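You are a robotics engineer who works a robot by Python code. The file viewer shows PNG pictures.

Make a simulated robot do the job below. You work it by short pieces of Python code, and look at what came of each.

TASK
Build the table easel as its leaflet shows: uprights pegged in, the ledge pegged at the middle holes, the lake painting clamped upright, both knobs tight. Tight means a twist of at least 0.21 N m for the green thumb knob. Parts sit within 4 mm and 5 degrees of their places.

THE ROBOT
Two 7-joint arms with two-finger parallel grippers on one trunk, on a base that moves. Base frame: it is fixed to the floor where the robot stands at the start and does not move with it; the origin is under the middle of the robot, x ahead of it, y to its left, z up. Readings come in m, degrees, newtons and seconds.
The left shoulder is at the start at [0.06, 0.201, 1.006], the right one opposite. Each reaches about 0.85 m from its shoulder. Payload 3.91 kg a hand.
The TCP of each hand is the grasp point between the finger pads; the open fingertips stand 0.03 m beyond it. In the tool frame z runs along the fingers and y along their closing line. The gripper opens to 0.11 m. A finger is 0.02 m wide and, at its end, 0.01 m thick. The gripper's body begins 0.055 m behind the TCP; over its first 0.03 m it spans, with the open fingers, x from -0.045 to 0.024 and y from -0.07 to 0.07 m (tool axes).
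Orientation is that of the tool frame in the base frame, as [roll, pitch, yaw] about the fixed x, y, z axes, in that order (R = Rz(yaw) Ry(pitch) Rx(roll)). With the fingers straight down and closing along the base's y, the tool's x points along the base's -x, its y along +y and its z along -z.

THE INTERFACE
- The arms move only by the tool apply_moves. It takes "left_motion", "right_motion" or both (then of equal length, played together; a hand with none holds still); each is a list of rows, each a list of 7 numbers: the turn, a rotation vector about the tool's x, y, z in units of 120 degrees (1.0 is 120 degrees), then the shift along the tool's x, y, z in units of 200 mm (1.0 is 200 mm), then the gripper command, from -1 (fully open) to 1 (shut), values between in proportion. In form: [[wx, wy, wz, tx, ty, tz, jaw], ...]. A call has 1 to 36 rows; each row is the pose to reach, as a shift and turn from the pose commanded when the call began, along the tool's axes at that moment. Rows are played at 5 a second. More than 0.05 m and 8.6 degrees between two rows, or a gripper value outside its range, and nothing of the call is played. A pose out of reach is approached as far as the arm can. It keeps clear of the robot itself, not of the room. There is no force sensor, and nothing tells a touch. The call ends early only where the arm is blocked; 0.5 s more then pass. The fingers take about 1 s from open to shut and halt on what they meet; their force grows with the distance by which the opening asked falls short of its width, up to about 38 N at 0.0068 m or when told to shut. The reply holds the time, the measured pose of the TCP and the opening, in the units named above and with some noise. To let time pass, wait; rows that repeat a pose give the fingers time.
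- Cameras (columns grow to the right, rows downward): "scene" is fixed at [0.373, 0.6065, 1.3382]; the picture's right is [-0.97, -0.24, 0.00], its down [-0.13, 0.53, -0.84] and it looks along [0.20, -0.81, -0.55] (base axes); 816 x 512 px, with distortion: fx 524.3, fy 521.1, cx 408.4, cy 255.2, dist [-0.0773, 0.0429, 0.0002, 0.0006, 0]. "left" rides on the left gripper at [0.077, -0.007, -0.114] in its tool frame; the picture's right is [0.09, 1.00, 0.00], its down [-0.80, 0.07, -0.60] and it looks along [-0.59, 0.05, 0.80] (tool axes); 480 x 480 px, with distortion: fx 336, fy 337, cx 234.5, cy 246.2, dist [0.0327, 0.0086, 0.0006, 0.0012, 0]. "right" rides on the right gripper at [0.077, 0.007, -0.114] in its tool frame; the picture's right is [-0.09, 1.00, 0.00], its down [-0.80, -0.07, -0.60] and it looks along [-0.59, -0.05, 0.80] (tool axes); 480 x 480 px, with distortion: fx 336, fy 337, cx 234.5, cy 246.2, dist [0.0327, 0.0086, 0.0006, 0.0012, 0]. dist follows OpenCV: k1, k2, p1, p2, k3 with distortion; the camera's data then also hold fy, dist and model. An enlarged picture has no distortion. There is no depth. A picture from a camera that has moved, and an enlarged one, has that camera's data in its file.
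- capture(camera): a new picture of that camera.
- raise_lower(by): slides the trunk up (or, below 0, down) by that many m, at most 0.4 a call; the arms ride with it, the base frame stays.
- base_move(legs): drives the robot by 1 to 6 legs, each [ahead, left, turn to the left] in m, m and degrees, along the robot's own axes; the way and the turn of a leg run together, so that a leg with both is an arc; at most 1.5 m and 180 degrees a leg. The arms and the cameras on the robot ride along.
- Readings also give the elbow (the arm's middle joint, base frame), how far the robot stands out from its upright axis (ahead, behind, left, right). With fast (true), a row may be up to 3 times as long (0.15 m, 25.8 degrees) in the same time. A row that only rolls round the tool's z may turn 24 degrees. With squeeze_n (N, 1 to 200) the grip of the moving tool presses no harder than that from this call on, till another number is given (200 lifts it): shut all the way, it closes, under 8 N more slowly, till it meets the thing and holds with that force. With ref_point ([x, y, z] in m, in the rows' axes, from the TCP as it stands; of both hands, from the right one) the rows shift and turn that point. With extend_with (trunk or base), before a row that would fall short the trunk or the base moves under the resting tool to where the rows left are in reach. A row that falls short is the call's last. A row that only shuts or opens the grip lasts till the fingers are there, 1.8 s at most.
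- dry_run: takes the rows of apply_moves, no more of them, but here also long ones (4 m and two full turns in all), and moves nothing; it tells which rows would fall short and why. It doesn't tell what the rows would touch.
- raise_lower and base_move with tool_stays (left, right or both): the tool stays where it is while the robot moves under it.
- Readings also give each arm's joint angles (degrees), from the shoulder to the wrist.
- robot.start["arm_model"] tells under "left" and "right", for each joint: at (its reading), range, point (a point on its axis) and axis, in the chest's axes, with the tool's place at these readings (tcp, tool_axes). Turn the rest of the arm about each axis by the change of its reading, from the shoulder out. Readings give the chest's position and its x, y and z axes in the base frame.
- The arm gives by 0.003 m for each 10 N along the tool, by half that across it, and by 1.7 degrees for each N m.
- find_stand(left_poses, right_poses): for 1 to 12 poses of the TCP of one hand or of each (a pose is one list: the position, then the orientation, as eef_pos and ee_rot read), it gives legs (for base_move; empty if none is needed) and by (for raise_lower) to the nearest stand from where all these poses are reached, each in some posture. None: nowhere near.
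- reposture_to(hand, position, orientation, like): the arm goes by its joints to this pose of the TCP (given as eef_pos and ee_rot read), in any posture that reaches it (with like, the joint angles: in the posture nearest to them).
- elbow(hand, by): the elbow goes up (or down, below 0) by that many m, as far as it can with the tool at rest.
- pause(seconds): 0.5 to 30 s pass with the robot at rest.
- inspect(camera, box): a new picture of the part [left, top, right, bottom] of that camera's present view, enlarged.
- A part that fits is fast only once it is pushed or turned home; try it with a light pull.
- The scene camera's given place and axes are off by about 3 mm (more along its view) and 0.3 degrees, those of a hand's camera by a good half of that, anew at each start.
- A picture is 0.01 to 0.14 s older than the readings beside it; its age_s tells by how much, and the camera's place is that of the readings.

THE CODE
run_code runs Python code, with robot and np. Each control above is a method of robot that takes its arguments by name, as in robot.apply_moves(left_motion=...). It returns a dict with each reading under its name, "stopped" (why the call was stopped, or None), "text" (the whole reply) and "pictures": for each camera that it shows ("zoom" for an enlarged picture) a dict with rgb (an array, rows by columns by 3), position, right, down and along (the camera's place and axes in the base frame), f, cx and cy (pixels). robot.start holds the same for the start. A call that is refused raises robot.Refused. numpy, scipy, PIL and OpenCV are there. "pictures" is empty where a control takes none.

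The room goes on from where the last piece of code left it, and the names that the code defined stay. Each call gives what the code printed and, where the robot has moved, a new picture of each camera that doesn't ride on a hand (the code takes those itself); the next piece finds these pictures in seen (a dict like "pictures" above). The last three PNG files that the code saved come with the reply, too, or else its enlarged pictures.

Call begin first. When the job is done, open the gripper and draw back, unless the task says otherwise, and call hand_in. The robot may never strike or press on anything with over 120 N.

Request:
begin()

```text
The code runs in /workdir/runs/start0.
clock: 0.0
left_eef_pos: [0.4453, -0.0243, 1.1028]
left_ee_rot: [-180.0, -0.1, -180.0]
left_grip_width: 0.1101
left_joint angles: [-39.8, 34.6, -0.9, 68.7, -15.0, 89.6, 40.8]
left_elbow: [0.2089, 0.1805, 1.3092]
right_eef_pos: [0.3314, -0.2982, 1.048]
right_ee_rot: [179.9, 0.0, 180.0]
right_grip_width: 0.1098
right_joint angles: [7.8, -5.8, 6.1, 108.9, -20.0, 77.0, 2.8]
right_elbow: [0.0256, -0.3123, 1.3226]
trunk travel left (down, up): [-0.45, 0.14]
robot x, y, heading: [-0.0041, 0.0002, 0.2]
stands out: [0.498, 0.287, 0.298, 0.374]
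chest position: [0.0013, -0.001, 1.0062]
chest axes: [[1.0, 0.0, -0.0014], [0.0, 1.0, 0.0008], [0.0014, -0.0008, 1.0]]
at 0 s; pictures: scene
```

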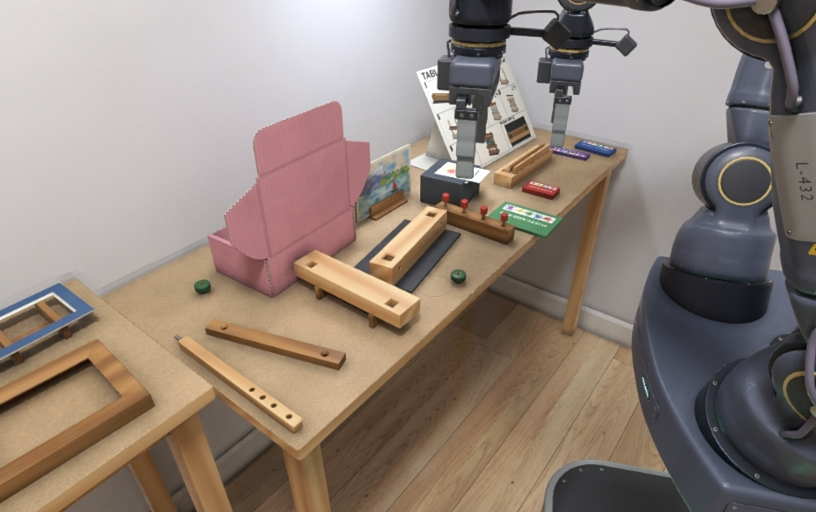

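```python
from PIL import Image
print(robot.start.keys())
print(robot.start['arm_model'])
print({k:(v if k!='rgb' else v.shape) for k,v in robot.start['pictures']['scene'].items()})
def save(p,name):
    Image.fromarray(np.asarray(p['rgb']).astype(np.uint8)).save(name)
r=robot.capture(camera='left'); save(r['pictures']['left'],'l.png'); print(r['text'])
r=robot.capture(camera='right'); save(r['pictures']['right'],'r.png')
print({k:(v if k!='rgb' else v.shape) for k,v in r['pictures']['right'].items()})
r=robot.inspect(camera='scene',box=[400,40,640,260]); save(r['pictures']['zoom'],'z.png')
print({k:(v if k!='rgb' else v.shape) for k,v in r['pictures']['zoom'].items()})
```

```text
dict_keys(['stopped', 'text', 'clock', 'left_eef_pos', 'left_ee_rot', 'left_grip_width', 'left_joint angles', 'left_elbow', 'right_eef_pos', 'right_ee_rot', 'right_grip_width', 'right_joint angles', 'right_elbow', 'trunk travel left (down, up)', 'robot x, y, heading', 'stands out', 'chest position', 'chest axes', 'pictures', 'arm_model'])
{'left': {'at': [-39.76, 34.56, -0.85, 68.71, -14.98, 89.64, 40.79], 'range': [[-129.0, 129.0], [-84.0, 118.0], [-147.0, 147.0], [2.0, 152.0], [-164.0, 164.0], [-115.0, 115.0], [-172.0, 172.0]], 'point': [[0.0588, 0.1469, -0.151], [0.0586, 0.2022, 0.0001], [0.1027, 0.1963, 0.0913], [0.2056, 0.1827, 0.3039], [0.2812, 0.1174, 0.3035], [0.4418, -0.0212, 0.3025], [0.442, -0.0212, 0.2325]], 'axis': [[-0.0013, 0.3436, 0.9391], [0.6399, 0.7219, -0.2633], [-0.4349, 0.0577, -0.8986], [0.6304, 0.7321, -0.258], [-0.757, 0.6534, 0.0044], [0.6534, 0.757, 0.0005], [-0.0018, 0.0009, 1.0]], 'slides': [False, False, False, False, False, False, False], 'tcp': [0.4422, -0.0214, 0.0975], 'tool_axes': [[-1.0, 0.0, -0.0018], [0.0, 1.0, -0.0009], [0.0018, -0.0009, -1.0]]}, 'right':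 {'at': [7.84, -5.8, 6.1, 108.92, -19.95, 76.98, 2.78], 'range': [[-129.0, 129.0], [-84.0, 118.0], [-147.0, 147.0], [2.0, 152.0], [-164.0, 164.0], [-115.0, 115.0], [-172.0, 172.0]], 'point': [[0.0588, -0.1456, -0.1508], [0.0586, -0.2006, 0.0005], [0.0484, -0.2338, 0.0957], [0.0244, -0.3113, 0.318], [0.1216, -0.3066, 0.2957], [0.3281, -0.2966, 0.2482], [0.3282, -0.2966, 0.1782]], 'axis': [[0.0013, 0.3422, -0.9396], [0.1359, 0.9309, 0.3392], [-0.1014, -0.3275, 0.9394], [0.0305, 0.9428, 0.3319], [0.9736, 0.0472, -0.2236], [-0.0486, 0.9988, -0.0007], [0.0017, -0.0006, -1.0]], 'slides': [False, False, False, False, False, False, False], 'tcp': [0.3285, -0.2967, 0.0432], 'tool_axes': [[-1.0, -0.0001, -0.0017], [-0.0001, 1.0, -0.0006], [0.0017, -0.0006, -1.0]]}}
{'position': array([0.373 , 0.6065, 1.3382]), 'right': array([-0.9719, -0.2355,  0.    ]), 'down': array([-0.1286,  0.5307, -0.8378]), 'along': array([ 0.1973, -0.8142, -0.546 ]), 'f': 524.3, 'cx': 408.4, 'cy': 255.2, 'fy': 521.1, 'dist': array([-0.0773,  0.0429,  0.0002,  0.0006,  0.    ]), 'model': 'radial', 'age_s': 0.02, 'rgb': (512, 816, 3)}
taken
{'position': array([ 0.2554, -0.2922,  1.1613]), 'right': array([0.0868, 0.9962, 0.001 ]), 'down': array([ 0.8003, -0.0703,  0.5955]), 'along': array([ 0.5933, -0.0509, -0.8034]), 'f': 336.0, 'cx': 234.5, 'cy': 246.2, 'fy': 337.0, 'dist': array([0.0327, 0.0086, 0.0006, 0.0012, 0.    ]), 'model': 'radial', 'age_s': 0.028, 'rgb': (480, 480, 3)}
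{'position': array([0.373 , 0.6065, 1.3382]), 'right': array([-0.9719, -0.2355,  0.    ]), 'down': array([-0.1286,  0.5307, -0.8378]), 'along': array([ 0.1973, -0.8142, -0.546 ]), 'f': 1180.6, 'cx': 150.8, 'cy': 499.0, 'age_s': 0.02, 'rgb': (510, 816, 3)}
at 0 s; pictures: l.png, r.png, z.png
```

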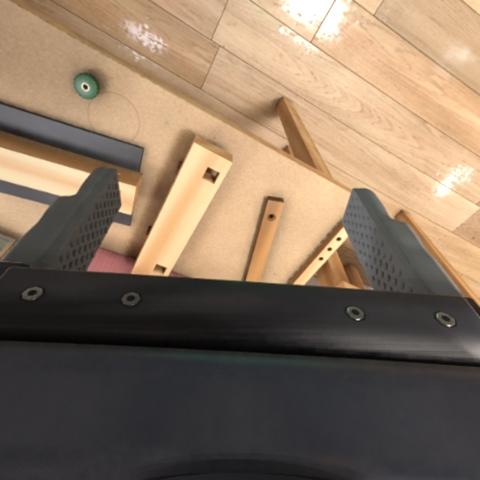

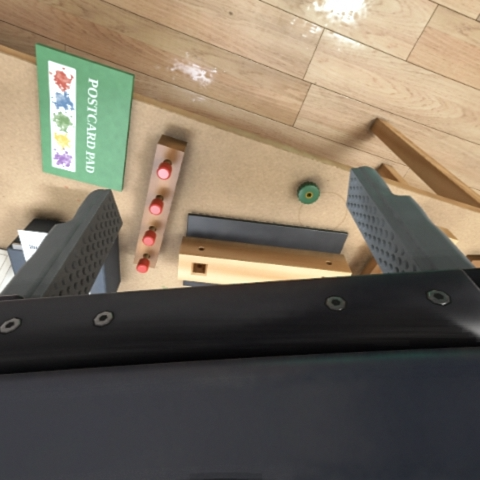

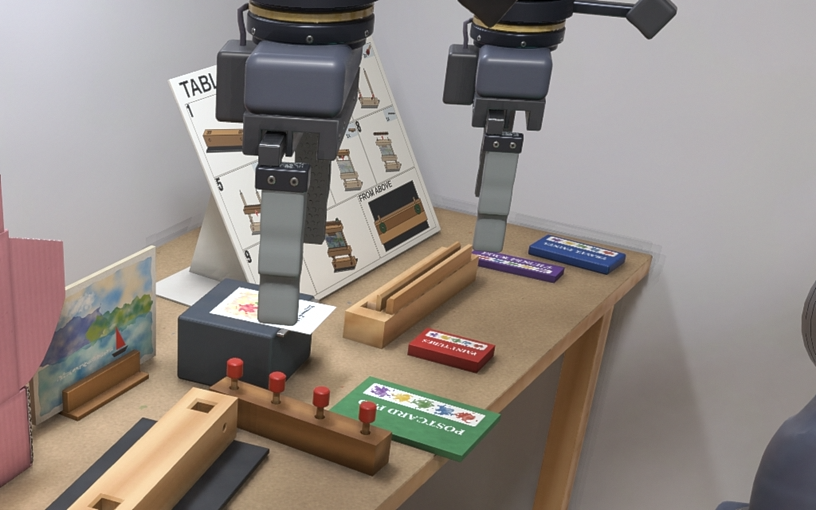

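```python
lib = r'''
import numpy as np, cv2, time
from PIL import Image, ImageDraw
from scipy.spatial.transform import Rotation as Rot, Slerp
np.set_printoptions(precision=4,suppress=True,linewidth=160)
def save(p,name,rot=0,scale=1):
    a=p['rgb'] if isinstance(p,dict) else p
    a=np.asarray(a).astype(np.uint8)
    if rot: a=np.ascontiguousarray(np.rot90(a,rot))
    if scale!=1: a=cv2.resize(a,None,fx=scale,fy=scale,interpolation=cv2.INTER_CUBIC)
    Image.fromarray(a).save(name)
def K(p): return np.array([[p['f'],0,p['cx']],[0,p.get('fy',p['f']),p['cy']],[0,0,1.]])
def D(p): return np.array(p.get('dist',np.zeros(5)),float)
def RC(p): return np.array([p['right'],p['down'],p['along']],float).T
def ray(p,uv):
    n=cv2.undistortPoints(np.array([[uv]],float),K(p),D(p))[0,0]
    d=RC(p)@np.array([n[0],n[1],1.]); return np.array(p['position'],float),d/np.linalg.norm(d)
def proj(p,X):
    X=np.atleast_2d(np.array(X,float)); c=(X-np.array(p['position']))@RC(p)
    return cv2.projectPoints(c,np.zeros(3),np.zeros(3),K(p),D(p))[0][:,0,:]
def onz(p,uv,z):
    o,d=ray(p,uv); return o+d*(z-o[2])/d[2]
def onplane(p,uv,P,n):
    o,d=ray(p,uv); n=np.array(n,float); return o+d*((np.array(P)-o)@n)/(d@n)
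def tri(*obs):
    A=np.zeros((3,3));b=np.zeros(3);rs=[]
    for p,uv in obs:
        o,d=ray(p,uv);M=np.eye(3)-np.outer(d,d);A+=M;b+=M@o;rs.append((o,M))
    X=np.linalg.solve(A,b); return X,np.array([np.linalg.norm(M@(X-o)) for o,M in rs])
def eul(R): return Rot.from_matrix(R).as_euler('xyz',degrees=True)
def Rm(e): return Rot.from_euler('xyz',e,degrees=True).as_matrix()
def Rz(a): return Rot.from_euler('z',a,degrees=True).as_matrix()
def Rax(ax,a):
    ax=np.array(ax,float); return Rot.from_rotvec(ax/np.linalg.norm(ax)*np.radians(a)).as_matrix()
def unit(v):
    v=np.array(v,float); return v/np.linalg.norm(v)
'''
open('lib.py','w').write(lib); exec(lib)
S0=robot.start['pictures']['scene']
L0=robot.capture(camera='left')['pictures']['left']; R0=robot.capture(camera='right')['pictures']['right']
print(tri((S0,(458,274)),(L0,(86,87)),(R0,(309,194))))
print(tri((S0,(404,306)),(L0,(211,175))))
r=robot.inspect(camera='scene',box=[150,250,430,440]); save(r['pictures']['zoom'],'z1.png')
r=robot.inspect(camera='scene',box=[330,140,560,300]); save(r['pictures']['zoom'],'z2.png')
r=robot.inspect(camera='scene',box=[0,260,260,480]); save(r['pictures']['zoom'],'z3.png')
```

```text
(array([ 0.4746, -0.2101,  0.7608]), array([0.0017, 0.0027, 0.0016]))
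(array([ 0.5467, -0.0446,  0.8058]), array([0.0097, 0.0097]))
at 0 s; pictures: z1.png, z2.png, z3.png
```

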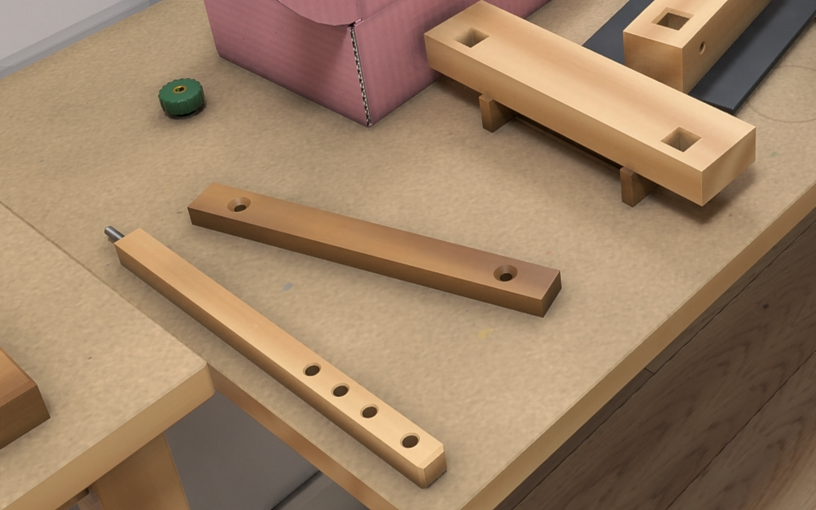

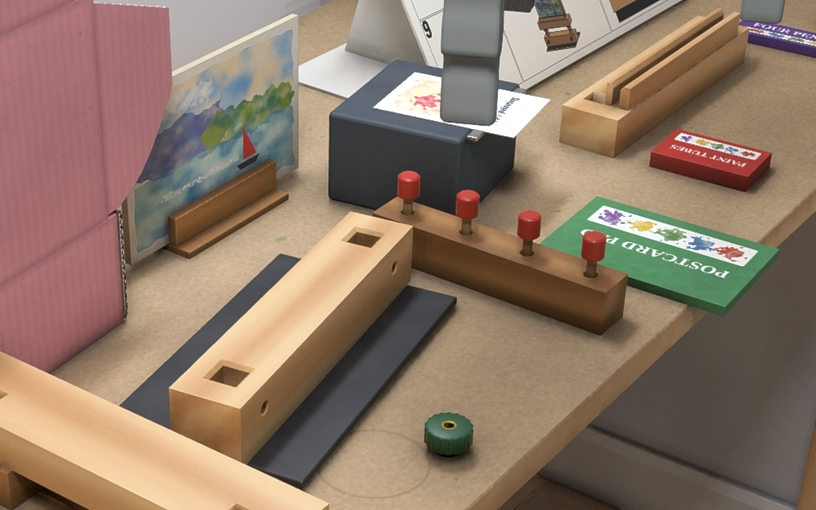

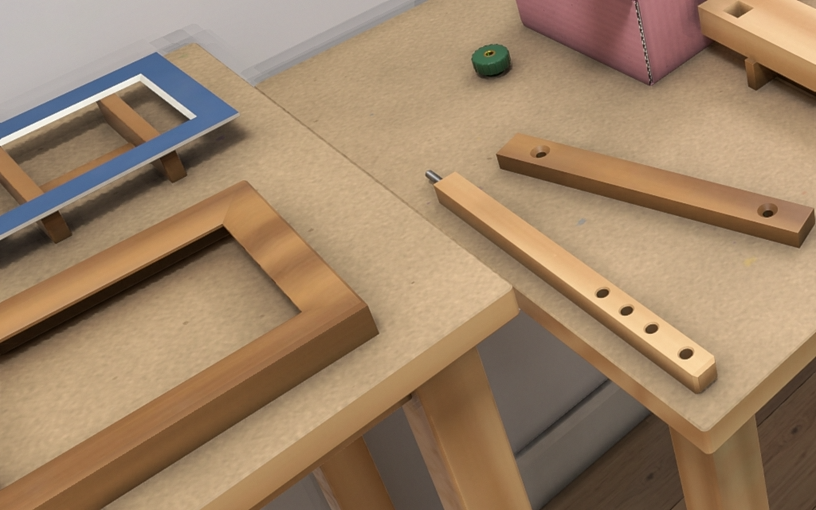

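```python
zt=0.745
for n,uv in dict(tab_corner_near=(300,455),tab_edge_far=(627,149),tab_back=(100,297),tabfar2=(540,129),knob2=(203,290),upr_a=(181,345),upr_b=(297,428),bar_a=(208,335),bar_b=(342,368),
    leaf_l=(470,170),leaf_r=(536,143),tray_a=(505,186),tray_b=(551,160),paint_a=(357,222),paint_b=(410,192),peg_a=(512,243),box_c=(271,297),mat1=(415,293),mat2=(460,234),mat3=(408,219)).items():
    print(n,onz(S0,uv,zt))
lib2=r'''
class St: pass
st=St(); st.cmd={}; st.jaw={'left':-1.0,'right':-1.0}; st.last=None
def upd(r):
    if 'left_eef_pos' in r: st.last=r
    return r
def meas(h,r=None):
    r=r or st.last
    return np.array(r[h+'_eef_pos'],float),Rm(r[h+'_ee_rot'])
def sync(h=None):
    for hh in ([h] if h else ['left','right']): st.cmd[hh]=meas(hh)
def jawv(w): return float(np.clip(1-2*w/0.11,-1,1))
def relrow(h,P,R,j):
    P0,R0=st.cmd[h]
    return list(Rot.from_matrix(R0.T@R).as_rotvec()/np.radians(120))+list(R0.T@(np.array(P)-P0)/0.2)+[float(j)]
def interp(P0,R0,P1,R1,step=0.04,astep=8.0,n=None):
    rv=Rot.from_matrix(R0.T@R1).as_rotvec(); a=np.degrees(np.linalg.norm(rv))
    roll=np.linalg.norm(rv[:2])<1e-4
    if n is None: n=max(1,int(np.ceil(max(np.linalg.norm(P1-P0)/step,a/astep)-1e-9)))
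    return [(P0+(P1-P0)*i/n,R0@Rot.from_rotvec(rv*i/n).as_matrix()) for i in range(1,n+1)]
def show(r,h=None):
    s=''
    for hh in ([h] if h else ['left','right']):
        P,R=meas(hh,r); s+=f"{hh}: {P} {np.array(r[hh+'_ee_rot'])} w={r[hh+'_grip_width']}"
        if hh in st.cmd:
            c=st.cmd[hh]; s+=f" err={np.round((P-c[0])*1000,1)} rot={np.round(np.degrees(Rot.from_matrix(R@c[1].T).as_rotvec()),1)}"
        s+=f" q={r[hh+'_joint angles']} "
    print(s,'t',r['clock'],('STOPPED: '+str(r['stopped'])) if r['stopped'] else '')
def play(h,poses,quiet=False,**kw):
    r=None
    for i in range(0,len(poses),36):
        ch=poses[i:i+36]
        rows=[relrow(h,P,R,j) for P,R,j in ch]
        r=upd(robot.apply_moves(**{h+'_motion':rows},**kw))
        st.jaw[h]=ch[-1][2]
        if r['stopped']:
            show(r,h); print(r['text']); sync(h); return r
        st.cmd[h]=(np.array(ch[-1][0],float),ch[-1][1])
    if not quiet: show(r,h)
    return r
def path(h,wps,step=0.04,astep=8.0):
    P0,R0=st.cmd[h]; out=[]; j=st.jaw[h]
    for w in wps:
        P=np.array(w[0],float) if w[0] is not None else P0
        R=w[1] if len(w)>1 and w[1] is not None else R0
        if len(w)>2 and w[2] is not None: j=w[2]
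        out+=[(p,r,j) for p,r in interp(P0,R0,P,R,step,astep)]; P0,R0=P,R
    return out
def go(h,P=None,R=None,j=None,step=0.04,astep=8.0,quiet=False,**kw):
    return play(h,path(h,[(P,R,j)],step,astep),quiet,**kw)
def gow(h,wps,step=0.04,astep=8.0,quiet=False,**kw):
    return play(h,path(h,wps,step,astep),quiet,**kw)
def rel(h,d,**kw): return go(h,st.cmd[h][0]+np.array(d,float),**kw)
def grip(h,w=None,j=None,n=2,**kw):
    j=jawv(w) if j is None else j
    P,R=st.cmd[h]; return play(h,[(P,R,j)]*n,**kw)
def dry(h,wps):
    rows=[relrow(h,w[0],w[1],st.jaw[h]) for w in wps]
    r=robot.dry_run(**{h+'_motion':rows}); print(r['text']); return r
def repo(h,P,R,like=None):
    kw={} if like is None else {'like':list(like)}
    r=upd(robot.reposture_to(hand=h,position=[float(x) for x in P],orientation=[float(x) for x in eul(R)],**kw))
    if r['stopped']: sync(h); print(r['text'])
    else: st.cmd[h]=(np.array(P,float),R)
    show(r,h); return r
def cap(c,name=None,rot=0,scale=1):
    p=robot.capture(camera=c)['pictures'][c]
    if name: save(p,name,rot,scale)
    return p
def zoom(c,box,name=None,rot=0):
    p=robot.inspect(camera=c,box=[int(b) for b in box])['pictures']['zoom']
    if name: save(p,name,rot)
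    return p
def Rdown(yaw=0): return Rz(yaw)@np.diag([-1.,1,-1])
def Rzy(z,y):
    z=unit(z); y=np.array(y,float); y=unit(y-z*(y@z)); return np.array([np.cross(y,z),y,z]).T
CAM={'left':(np.array([0.077,-0.007,-0.114]),),'right':(np.array([0.077,0.007,-0.114]),)}
'''
open('lib2.py','w').write(lib2); exec(lib2)
upd(robot.start); sync(); show(st.last)
```

```text
tab_corner_near [0.612  0.2264 0.745 ]
tab_edge_far [ 0.075  -1.0227  0.745 ]
tab_back [ 1.1183 -0.0002  0.745 ]
tabfar2 [ 0.3429 -1.1376  0.745 ]
knob2 [ 0.9381 -0.0678  0.745 ]
upr_a [0.8896 0.0776 0.745 ]
upr_b [0.6335 0.1864 0.745 ]
bar_a [0.8589 0.0442 0.745 ]
bar_b [0.6117 0.0617 0.745 ]
leaf_l [ 0.5238 -0.7422  0.745 ]
leaf_r [ 0.3517 -1.0012  0.745 ]
tray_a [ 0.4204 -0.6616  0.745 ]
tray_b [ 0.3043 -0.8721  0.745 ]
paint_a [ 0.7354 -0.387   0.745 ]
paint_b [ 0.6533 -0.5676  0.745 ]
peg_a [ 0.3818 -0.3778  0.745 ]
box_c [ 0.8015 -0.0792  0.745 ]
mat1 [ 0.5448 -0.1547  0.745 ]
mat2 [ 0.4968 -0.389   0.745 ]
mat3 [ 0.6247 -0.4283  0.745 ]
left: [ 0.4453 -0.0243  1.1028] [-180.    -0.1 -180. ] w=0.1101 err=[0. 0. 0.] rot=[0. 0. 0.] q=[-39.8, 34.6, -0.9, 68.7, -15.0, 89.6, 40.8] right: [ 0.3314 -0.2982  1.048 ] [179.9   0.  180. ] w=0.1098 err=[0. 0. 0.] rot=[0. 0. 0.] q=[7.8, -5.8, 6.1, 108.9, -20.0, 77.0, 2.8]  t 0.0
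at 0 s; pictures: none, as the robot has not moved
```

```python
def lookpose(h,C,T,up=(0,0,1)):
    # tool pose s.t. camera at C sees T at about pixel (235,130); tool +x points toward 'up'-opposite or given
    d=unit(np.array(T)-np.array(C)); v=unit([-0.32,0,1.0])
    x=np.array(up,float); x=unit(x-d*(x@d)); y=np.cross(d,x)
    A=np.array([x,y,d]).T
    xt=unit(np.array([1,0,0])-v*v[0]); B=np.array([xt,np.cross(v,xt),v]).T
    R=A@B.T
    return np.array(C)-R@CAM[h][0],R
P,R=lookpose('right',(0.17,-0.66,1.10),(0.48,-0.90,0.86),up=(0,0,-1))
print(P,eul(R))
dry('right',[(P,R)])
```

```text
[ 0.2707 -0.7468  1.064 ] [-180.       40.7815  142.2532]
every row is in reach
at 0 s; pictures: scene
```

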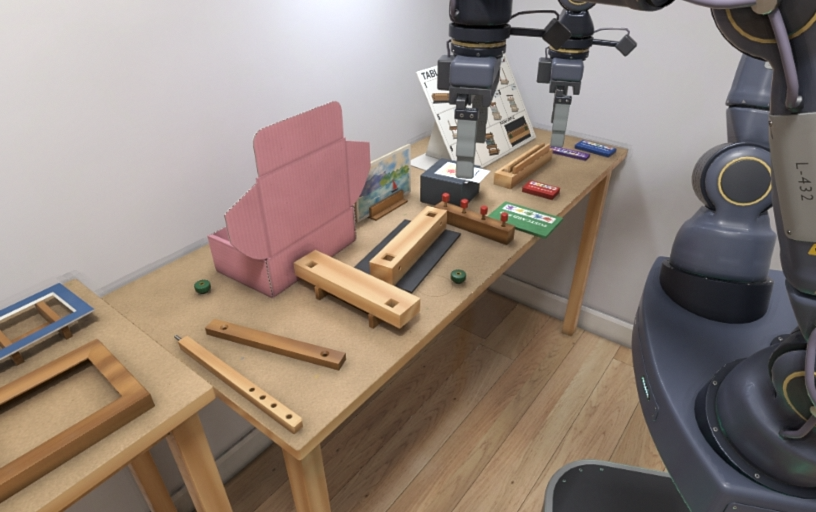

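```python
go('right',P,R)
p=cap('right','r.png',rot=2,scale=1.6)
```

```text
right: [ 0.2707 -0.7459  1.064 ] [-179.8   40.9  142.1] w=0.1098 err=[0.  0.9 0. ] rot=[-0.2 -0.  -0.3] q=[41.7, 13.5, -41.7, 74.1, 42.3, 49.6, -61.2]  t 3.5
at 4 s; pictures: scene, r.png
```

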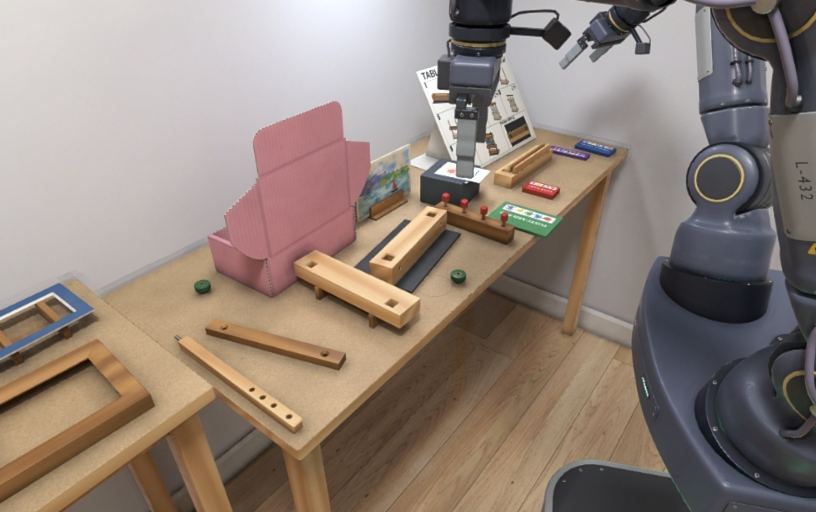

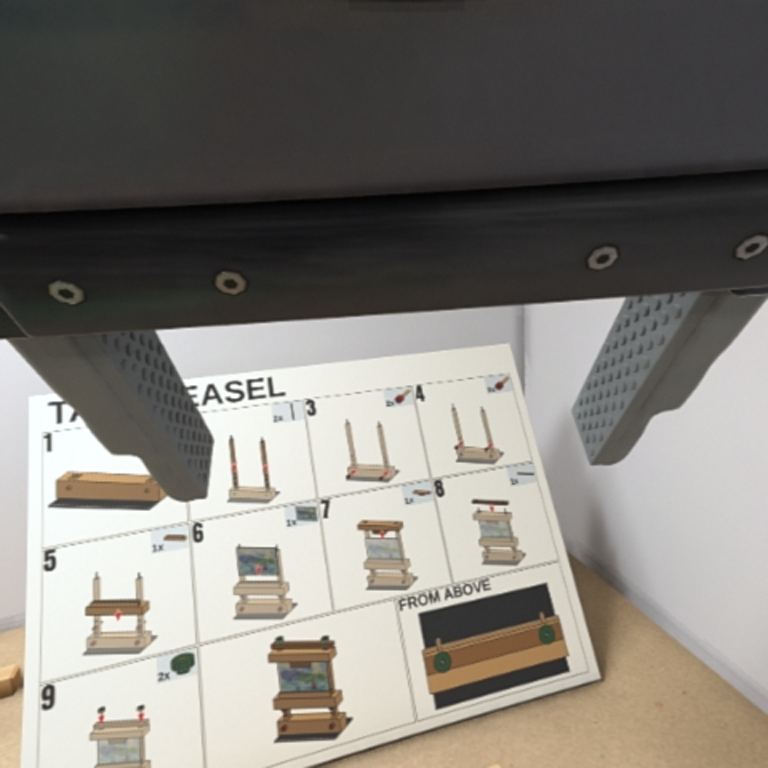

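```python
def zr(box,name):  # box in rotated, 1.6-scaled coords
    l,t,r_,b=[v/1.6 for v in box]
    return zoom('right',[480-r_,480-b,480-l,480-t],name,rot=2)
zr([215,385,425,540],'z1.png'); zr([400,360,570,600],'z2.png'); zr([230,580,600,760],'z3.png')
```

```text
at 4 s; pictures: z1.png, z2.png, z3.png
```

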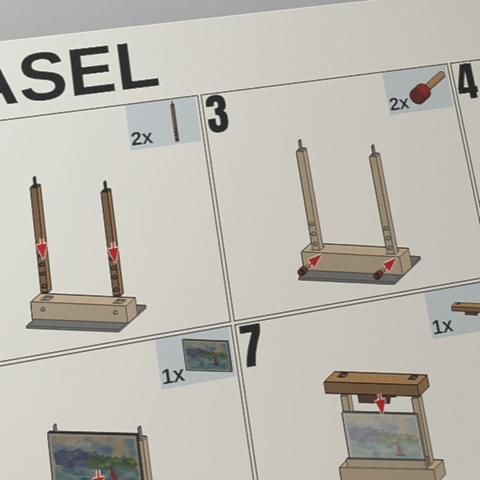

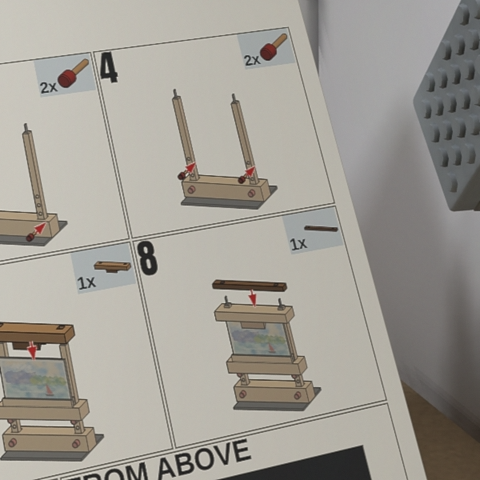

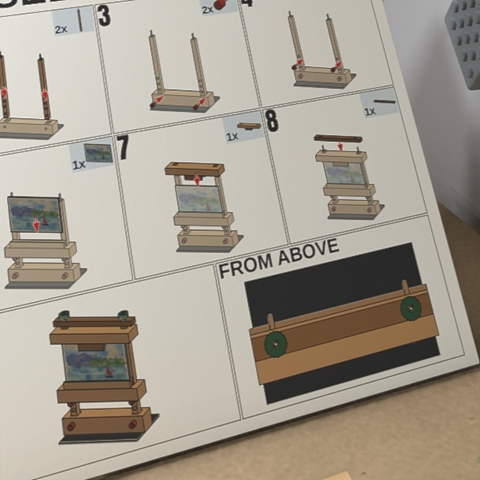

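```python
def mosaic(ps,name,cols=2,rot=0):
    ims=[np.rot90(np.asarray(p['rgb'] if isinstance(p,dict) else p),rot) for p in ps]
    H=max(i.shape[0] for i in ims);W=max(i.shape[1] for i in ims)
    rows=(len(ims)+cols-1)//cols
    out=np.zeros((rows*H,cols*W,3),np.uint8)
    for k,i in enumerate(ims): out[k//cols*H:k//cols*H+i.shape[0],k%cols*W:k%cols*W+i.shape[1]]=i
    Image.fromarray(out).save(name)
a=[zr(b,None) for b in ([40,425,180,545],[55,545,185,675],[205,520,325,640],[325,490,440,605])]
mosaic(a,'z1.png',rot=2)
a=[zr(b,None) for b in ([245,625,375,755],[405,570,590,720],[430,380,530,480],[450,475,550,575])]
mosaic(a,'z2.png',rot=2)
```

```text
at 4 s; pictures: z1.png, z2.png
```

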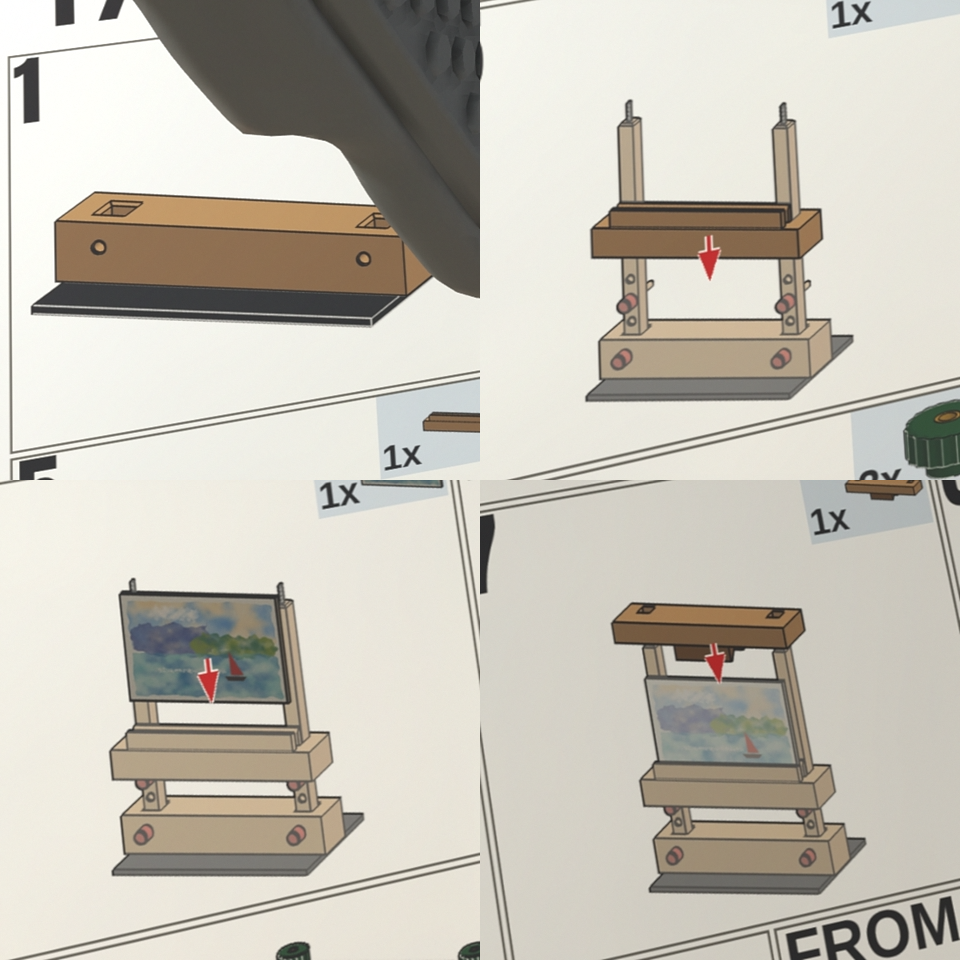

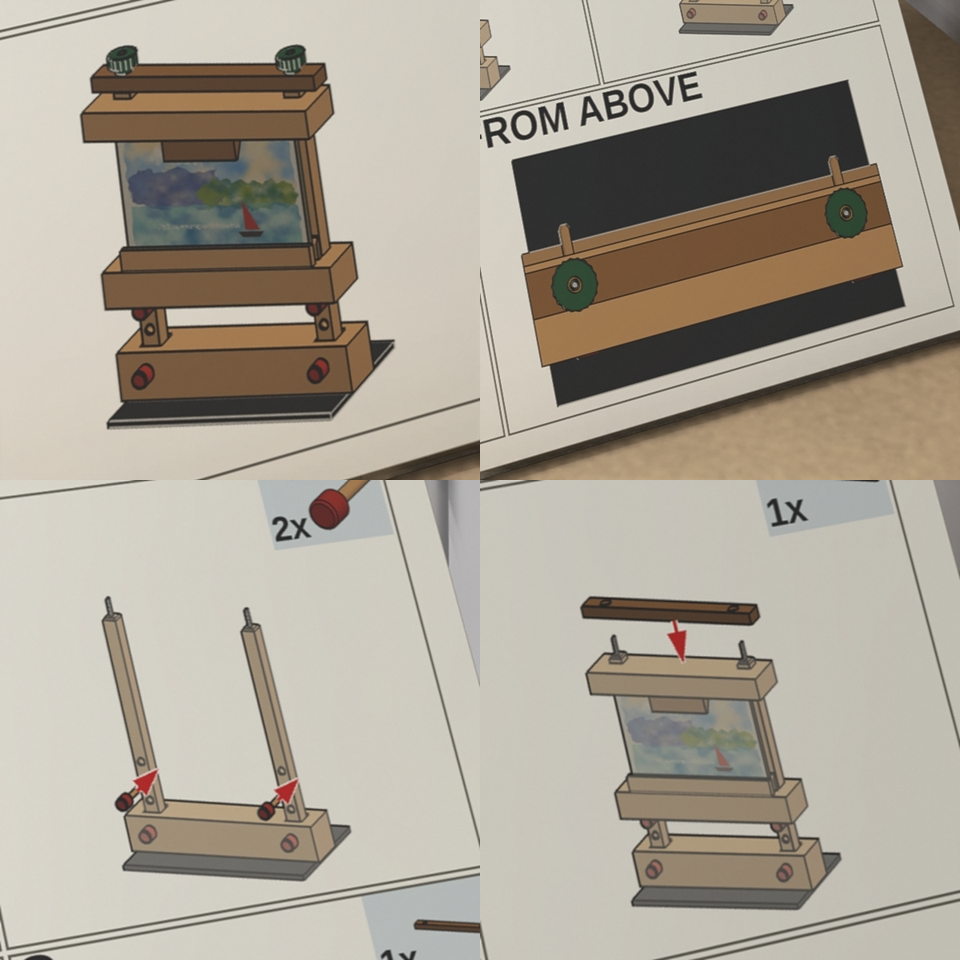

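```python
HD=-23.3
fw=Rz(HD)@np.array([1,0,0.]); lf=Rz(HD)@np.array([0,1,0.])
P,R=lookpose('right',(0.33,-0.62,1.25),(0.52,-0.70,0.75),up=-fw)
print(P,eul(R)); go('right',P,R)
A1=cap('right','r.png',rot=2,scale=1.8)
z=zoom('scene',[400,60,640,210],'z.png')
```

```text
[ 0.4064 -0.6601  1.1426] [179.8071   4.6614 156.6843]
right: [ 0.4021 -0.6629  1.1406] [-179.8    5.8  156.1] w=0.1098 err=[-4.3 -2.8 -2. ] rot=[-0.8 -0.9 -0.6] q=[41.3, 41.0, -39.8, 5.5, 23.8, 113.8, -30.3]  t 5.3
at 5 s; pictures: scene, r.png, z.png
```

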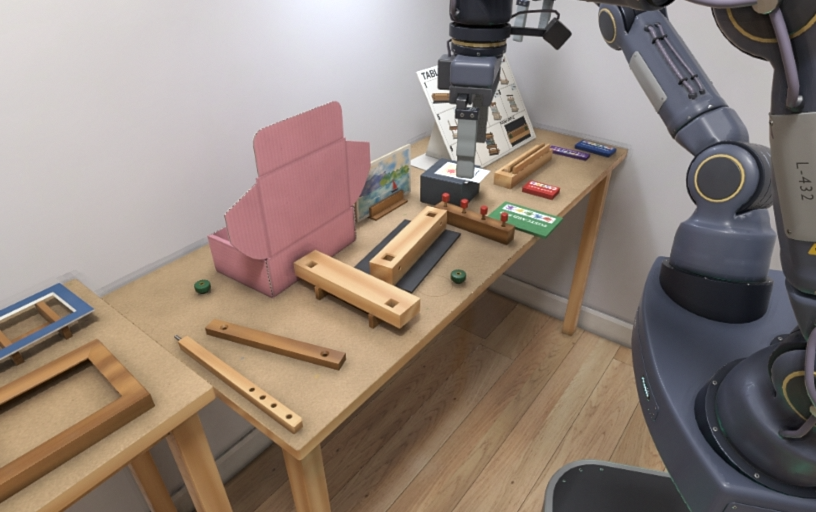

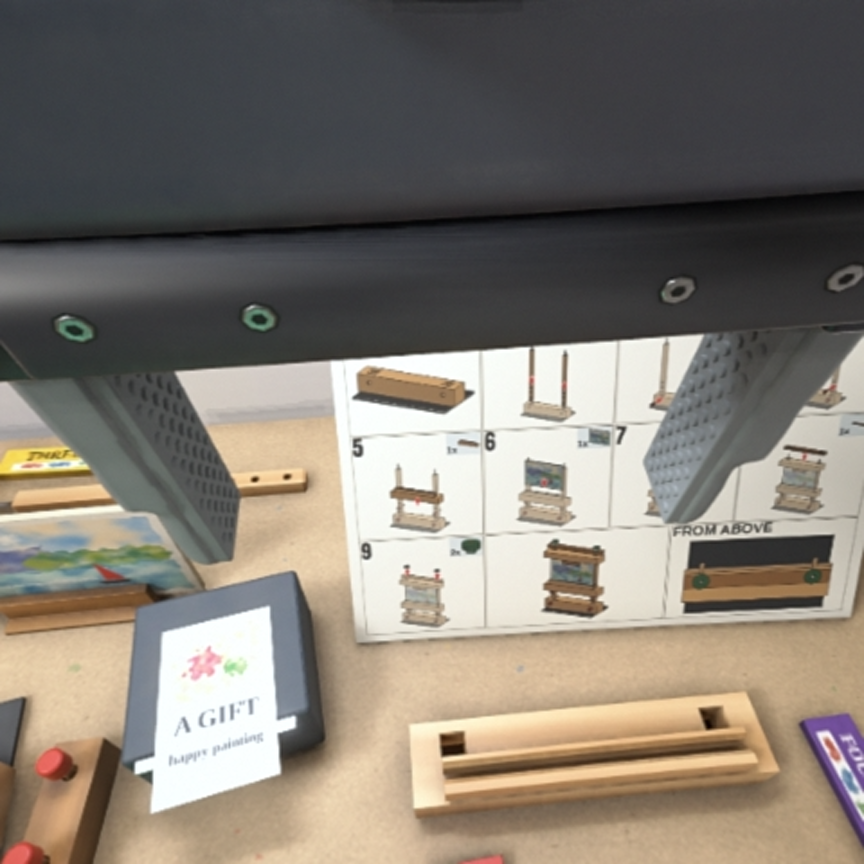

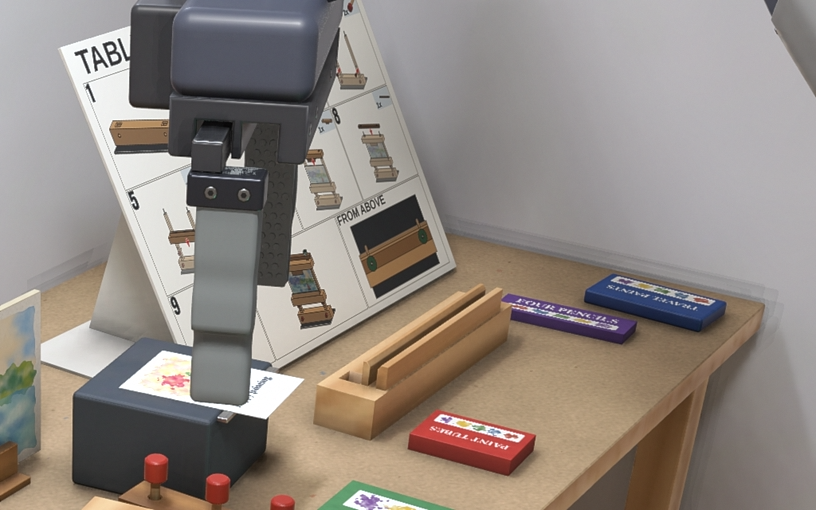

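```python
for n,uv in dict(upr2_end=(306,478),upr2_top=(15,500),ledge_l=(415,770),ledge_r=(765,735)).items():
    print(n,onz(A1,(479.5-uv[0]/1.8,479.5-uv[1]/1.8),0.765 if 'upr' in n else 0.78))
go('right',(0.36,-0.42,1.10),Rdown(-15))
xs=[]
for i in range(6):
    r=robot.capture(camera='right'); p=r['pictures']['right']; print(p['position'],p['along'],[k for k in r.keys()] if i==0 else '')
for i in range(4):
    r=upd(robot.pause(seconds=0.5)); show(r,'right'); print(r['robot x, y, heading'],r['chest position'],r['stands out'])
A2=cap('right','r.png',rot=2,scale=1.8)
```

```text
upr2_end [ 0.7053 -0.6765  0.765 ]
upr2_top [ 0.8157 -0.4285  0.765 ]
ledge_l [ 0.4237 -0.6532  0.78  ]
ledge_r [ 0.3254 -0.8775  0.78  ]
right: [ 0.3575 -0.4217  1.0919] [-179.6    1.2  164.6] w=0.1098 err=[-2.5 -1.7 -8.1] rot=[-0.7 -1.1 -0.4] q=[-20.9, -0.5, -39.8, 88.5, -19.8, 84.1, -3.1]  t 7.6 
[ 0.284  -0.3919  1.2045] [ 0.5707 -0.2195 -0.7914] ['stopped', 'text', 'taken', 'pictures']
[ 0.284  -0.3919  1.2045] [ 0.5707 -0.2195 -0.7914] 
[ 0.284  -0.3919  1.2045] [ 0.5707 -0.2195 -0.7914] 
[ 0.284  -0.3919  1.2045] [ 0.5707 -0.2195 -0.7914] 
[ 0.284  -0.3919  1.2045] [ 0.5707 -0.2195 -0.7914] 
[ 0.284  -0.3919  1.2045] [ 0.5707 -0.2195 -0.7914] 
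right: [ 0.3575 -0.422   1.0922] [-179.6    1.2  164.7] w=0.1098 err=[-2.5 -2.  -7.8] rot=[-0.7 -1.1 -0.3] q=[-20.8, -0.5, -39.9, 88.4, -19.7, 84.1, -3.3]  t 8.1 
[-0.0041, 0.0002, 0.2] [0.0019, -0.0008, 1.0044] [0.498, 0.287, 0.298, 0.492]
right: [ 0.3575 -0.422   1.0922] [-179.6    1.2  164.7] w=0.1098 err=[-2.5 -2.  -7.8] rot=[-0.7 -1.1 -0.3] q=[-20.8, -0.5, -39.9, 88.4, -19.7, 84.1, -3.3]  t 8.7 
[-0.0041, 0.0002, 0.2] [0.0019, -0.0008, 1.0044] [0.498, 0.287, 0.298, 0.492]
right: [ 0.3575 -0.422   1.0922] [-179.6    1.2  164.7] w=0.1098 err=[-2.5 -2.  -7.8] rot=[-0.7 -1.1 -0.3] q=[-20.8, -0.5, -39.9, 88.4, -19.7, 84.1, -3.3]  t 9.2 
[-0.0041, 0.0002, 0.2] [0.0019, -0.0008, 1.0044] [0.498, 0.287, 0.298, 0.492]
right: [ 0.3575 -0.422   1.0922] [-179.5    1.2  164.7] w=0.1098 err=[-2.5 -2.  -7.8] rot=[-0.8 -1.  -0.3] q=[-20.8, -0.5, -39.9, 88.4, -19.7, 84.1, -3.3]  t 9.7 
[-0.0041, 0.0002, 0.2] [0.0019, -0.0008, 1.0044] [0.498, 0.287, 0.298, 0.492]
at 10 s; pictures: scene, r.png
```

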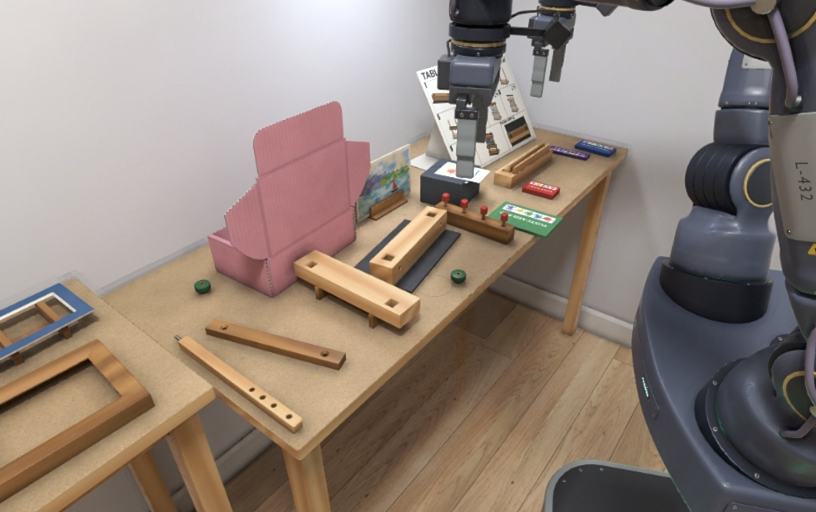

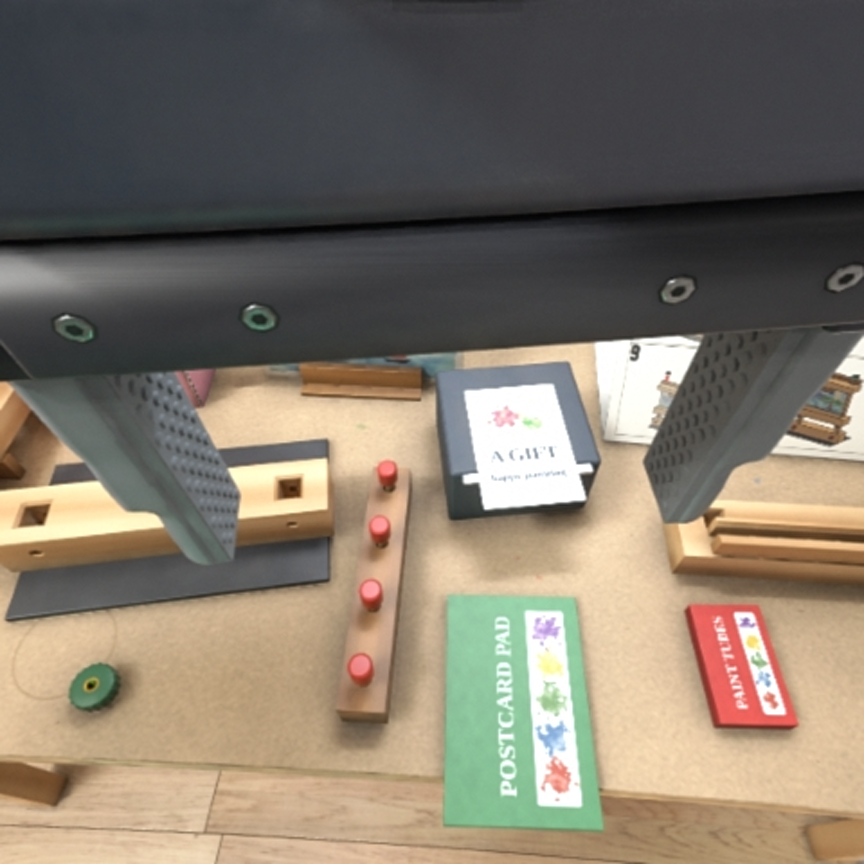

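```python
def fix(h,quiet=False):
    P,R=st.cmd[h]; sync(h); return go(h,P,R,quiet=quiet)
sync()
go('left',(0.28,0.22,1.05),Rdown(0))
go('right',(0.28,-0.35,1.05),Rdown(0))
print(st.last['text'])
print(onz(S0,(548,490),0.2),onz(S0,(548,490),0.1),onz(S0,(640,330),0.45),onz(S0,(575,333),0),onz(S0,(320,511),0.6))
```

```text
left: [0.2784 0.2227 1.0482] [-179.7    0.2  179.9] w=0.1101 err=[-1.6  2.7 -1.8] rot=[-0.3 -0.2 -0.1] q=[-27.3, -12.5, -9.1, 119.0, -21.0, 80.4, 23.2]  t 11.7 
right: [ 0.2789 -0.3513  1.0504] [180.   -0.2 179.8] w=0.1098 err=[-1.1 -1.3  0.4] rot=[ 0.   0.2 -0.2] q=[-28.6, -17.9, -31.8, 111.9, -29.6, 83.8, 1.7]  t 13.2 
clock: 13.2
left_eef_pos: [0.2779, 0.2226, 1.0484]
left_ee_rot: [-179.8, 0.1, -180.0]
left_grip_width: 0.1101
left_joint angles: [-27.3, -12.5, -9.0, 118.9, -21.1, 80.7, 23.4]
left_elbow: [-0.0045, 0.3464, 1.3023]
right_eef_pos: [0.2789, -0.3513, 1.0504]
right_ee_rot: [180.0, -0.2, 179.8]
right_grip_width: 0.1098
right_joint angles: [-28.6, -17.9, -31.8, 111.9, -29.6, 83.8, 1.7]
right_elbow: [-0.0312, -0.3585, 1.2919]
right joints allow a turn about the tool's z of: [180.0, -200.0]
trunk travel left (down, up): [-0.45, 0.14]
robot x, y, heading: [-0.0041, 0.0002, 0.2]
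stands out: [0.327, 0.287, 0.418, 0.426]
chest position: [0.0003, 0.0007, 1.0057]
chest axes: [[1.0, 0.0, -0.0005], [0.0, 1.0, 0.0002], [0.0005, -0.0002, 1.0]]
[ 0.22   -0.1698  0.2   ] [ 0.2066 -0.238   0.1   ] [ 0.0314 -0.5137  0.45  ] [ 0.1072 -1.0057  0.    ] [0.6026 0.2175 0.6   ]
at 13 s; pictures: scene
```

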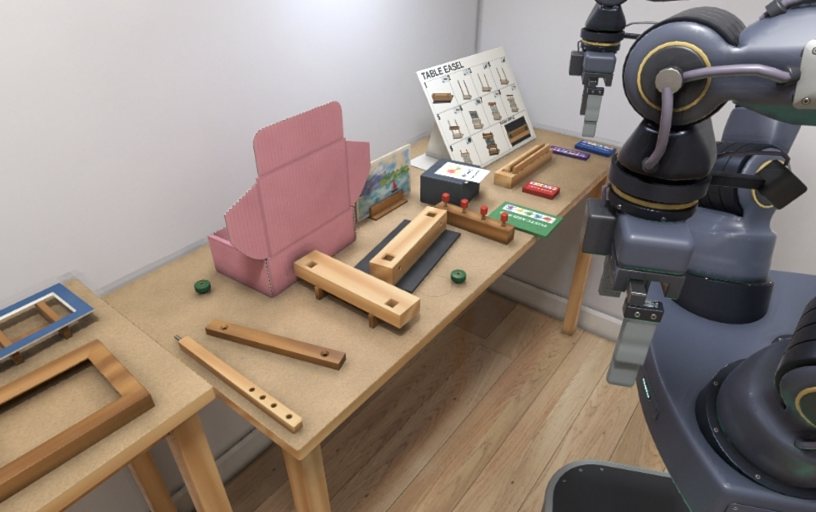

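```python
def base(legs,**kw):
    r=upd(robot.base_move(legs=[[float(x) for x in l] for l in legs],**kw)); sync(); print(r['robot x, y, heading'],r['stands out'],r['stopped']); show(r); return r
def base_to(x,y,hd,**kw):
    x0,y0,h0=st.last['robot x, y, heading']
    d=Rz(-h0)@np.array([x-x0,y-y0,0]); legs=[]
    if np.linalg.norm(d)>0.004: legs.append([d[0],d[1],0])
    if abs(hd-h0)>0.5: legs.append([0,0,hd-h0])
    return base(legs,**kw)
base_to(0.03,-0.17,-11.6)
```

```text
[0.0316, -0.173, -11.8] [0.328, 0.287, 0.417, 0.427] None
left: [ 0.3521 -0.0099  1.0488] [-180.     0.   168.1] w=0.1101 err=[0. 0. 0.] rot=[0. 0. 0.] q=[-27.3, -12.4, -9.0, 118.8, -21.1, 80.7, 23.3] right: [ 0.2338 -0.5704  1.0522] [180.   -0.1 167.8] w=0.1098 err=[0. 0. 0.] rot=[0. 0. 0.] q=[-28.6, -17.9, -31.9, 111.8, -29.5, 83.7, 1.6]  t 15.4
at 15 s; pictures: scene
```

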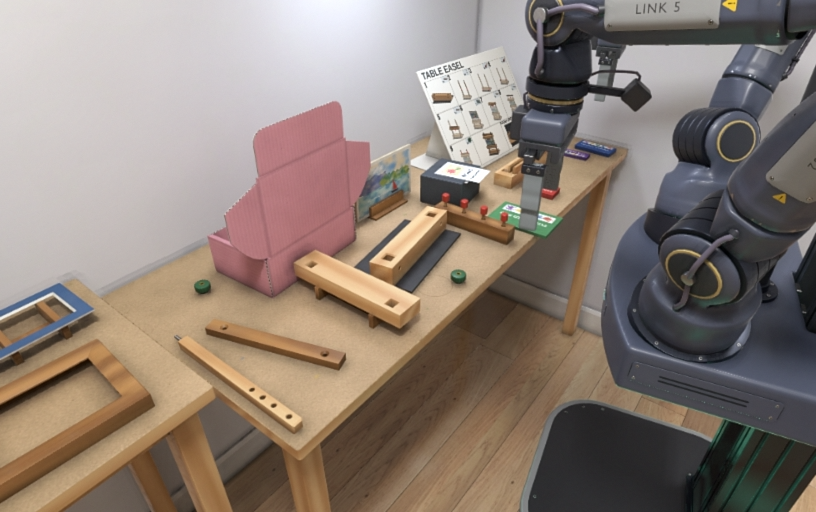

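```python
def aimpose(h,T,dist,yaw,tilt,tiltdir):
    # viewing direction tilted from straight down by tilt toward tiltdir (deg); picture-up(-x tool) toward yaw
    d=np.array([np.sin(np.radians(tilt))*np.cos(np.radians(tiltdir)),np.sin(np.radians(tilt))*np.sin(np.radians(tiltdir)),-np.cos(np.radians(tilt))])
    return lookpose(h,np.array(T)-d*dist,T,up=-Rz(yaw)@np.array([1,0,0.]))
def ok(h,wps):
    rows=[relrow(h,w[0],w[1],st.jaw[h]) for w in wps]
    t=robot.dry_run(**{h+'_motion':rows})['text']; return t.startswith('every row'),t
def snap(h):
    r=upd(robot.pause(seconds=0.5)); p=cap(h); p['tcp']=meas(h,r); p['hand']=h; return p
CV=[]
T0=np.array([0.45,-0.42,0.76])
for a in [(0.30,-12,15,-12),(0.30,-12,35,-12),(0.28,30,25,30),(0.30,75,20,60),(0.3,-50,25,-40),(0.3,-100,20,-80),(0.32,-12,30,60),(0.32,-12,25,-90),(0.26,-12,5,0),(0.36,10,30,0),(0.30,120,10,90)]:
    P,R=aimpose('right',T0,*a)
    o,t=ok('right',[(P,R)])
    if not o: print(a,P,t); continue
    sync('right'); go('right',P,R); CV.append(snap('right'))
mosaic(CV,'m.png',cols=4,rot=2)
```

```text
right: [ 0.4412 -0.4281  0.93  ] [-179.9   -2.6  167.9] w=0.1098 err=[-1.3 -2.5 -2.2] rot=[-0.1 -0.1 -0.1] q=[-29.6, 30.0, -25.4, 98.9, -8.3, 58.8, 12.0]  t 18.1 
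right: [ 0.3859 -0.4119  0.9212] [-179.9   17.7  168.2] w=0.1098 err=[0.7 1.5 1.5] rot=[-0.2 -0.4  0.2] q=[-45.5, 15.8, -34.7, 126.1, -28.4, 30.1, 33.1]  t 19.7 
right: [ 0.4303 -0.4398  0.9081] [ 179.5    7.3 -149.8] w=0.1098 err=[ 0.7  0.  -2.3] rot=[0.5 0.2 0.3] q=[-17.9, 24.1, -15.0, 108.6, -12.9, 44.6, -29.7]  t 21.8 
right: [ 0.4354 -0.4348  0.9336] [-174.7    1.2 -104.5] w=0.1098 err=[-0.9  1.3  2.4] rot=[-0.3  0.2  0.4] q=[-16.5, 22.8, -8.1, 106.0, -21.5, 51.0, -65.5]  t 24.0 
right: [ 0.4118 -0.4066  0.9271] [175.    7.  129.1] w=0.1098 err=[-0.  -0.  -0.6] rot=[ 0.1 -0.4 -0.3] q=[-45.6, 23.9, -37.2, 114.0, -11.1, 42.3, 56.6]  t 28.0 
right: [ 0.4261 -0.3971  0.9292] [173.1   0.7  79.6] w=0.1098 err=[ 0.8  0.8 -0.1] rot=[ 0.3  0.1 -0.3] q=[-53.3, 30.4, -47.8, 110.0, 0.9, 45.0, 97.1]  t 30.3 
right: [ 0.4391 -0.5187  0.9264] [151.   -7.6 172.7] w=0.1098 err=[ 0.7 -0.6  1.8] rot=[-0.1 -0.1  0.4] q=[4.2, 31.9, -14.7, 86.2, 13.7, 74.3, -23.4]  t 34.2 
right: [ 0.4864 -0.3523  0.9365] [-154.6  -11.8  162.1] w=0.1098 err=[-0.2  1.1  0.2] rot=[-0.2  0.3 -0.5] q=[-40.8, 53.2, -26.5, 74.2, -14.6, 86.0, 29.3]  t 36.7 
right: [ 0.477  -0.4379  0.8887] [178.6 -12.9 168.5] w=0.1098 err=[ 2.  -3.  -1.9] rot=[ 0.3 -0.   0.2] q=[-19.3, 43.0, -20.0, 84.6, -4.3, 68.4, 6.9]  t 38.5 
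right: [ 0.3691 -0.4192  0.9763] [-173.9   11.6 -168.3] w=0.1098 err=[-0.9 -0.  -0.7] rot=[-0.3  0.   0.5] q=[-37.1, 6.3, -20.8, 120.5, -28.4, 50.0, 9.2]  t 40.4 
right: [ 0.4388 -0.4123  0.9328] [-175.    -8.9  -60.6] w=0.1098 err=[2.3 0.6 1. ] rot=[0.1 0.2 0.2] q=[-21.1, 23.5, -6.5, 108.7, -30.5, 48.5, -97.5]  t 44.2
at 45 s; pictures: scene, m.png
```

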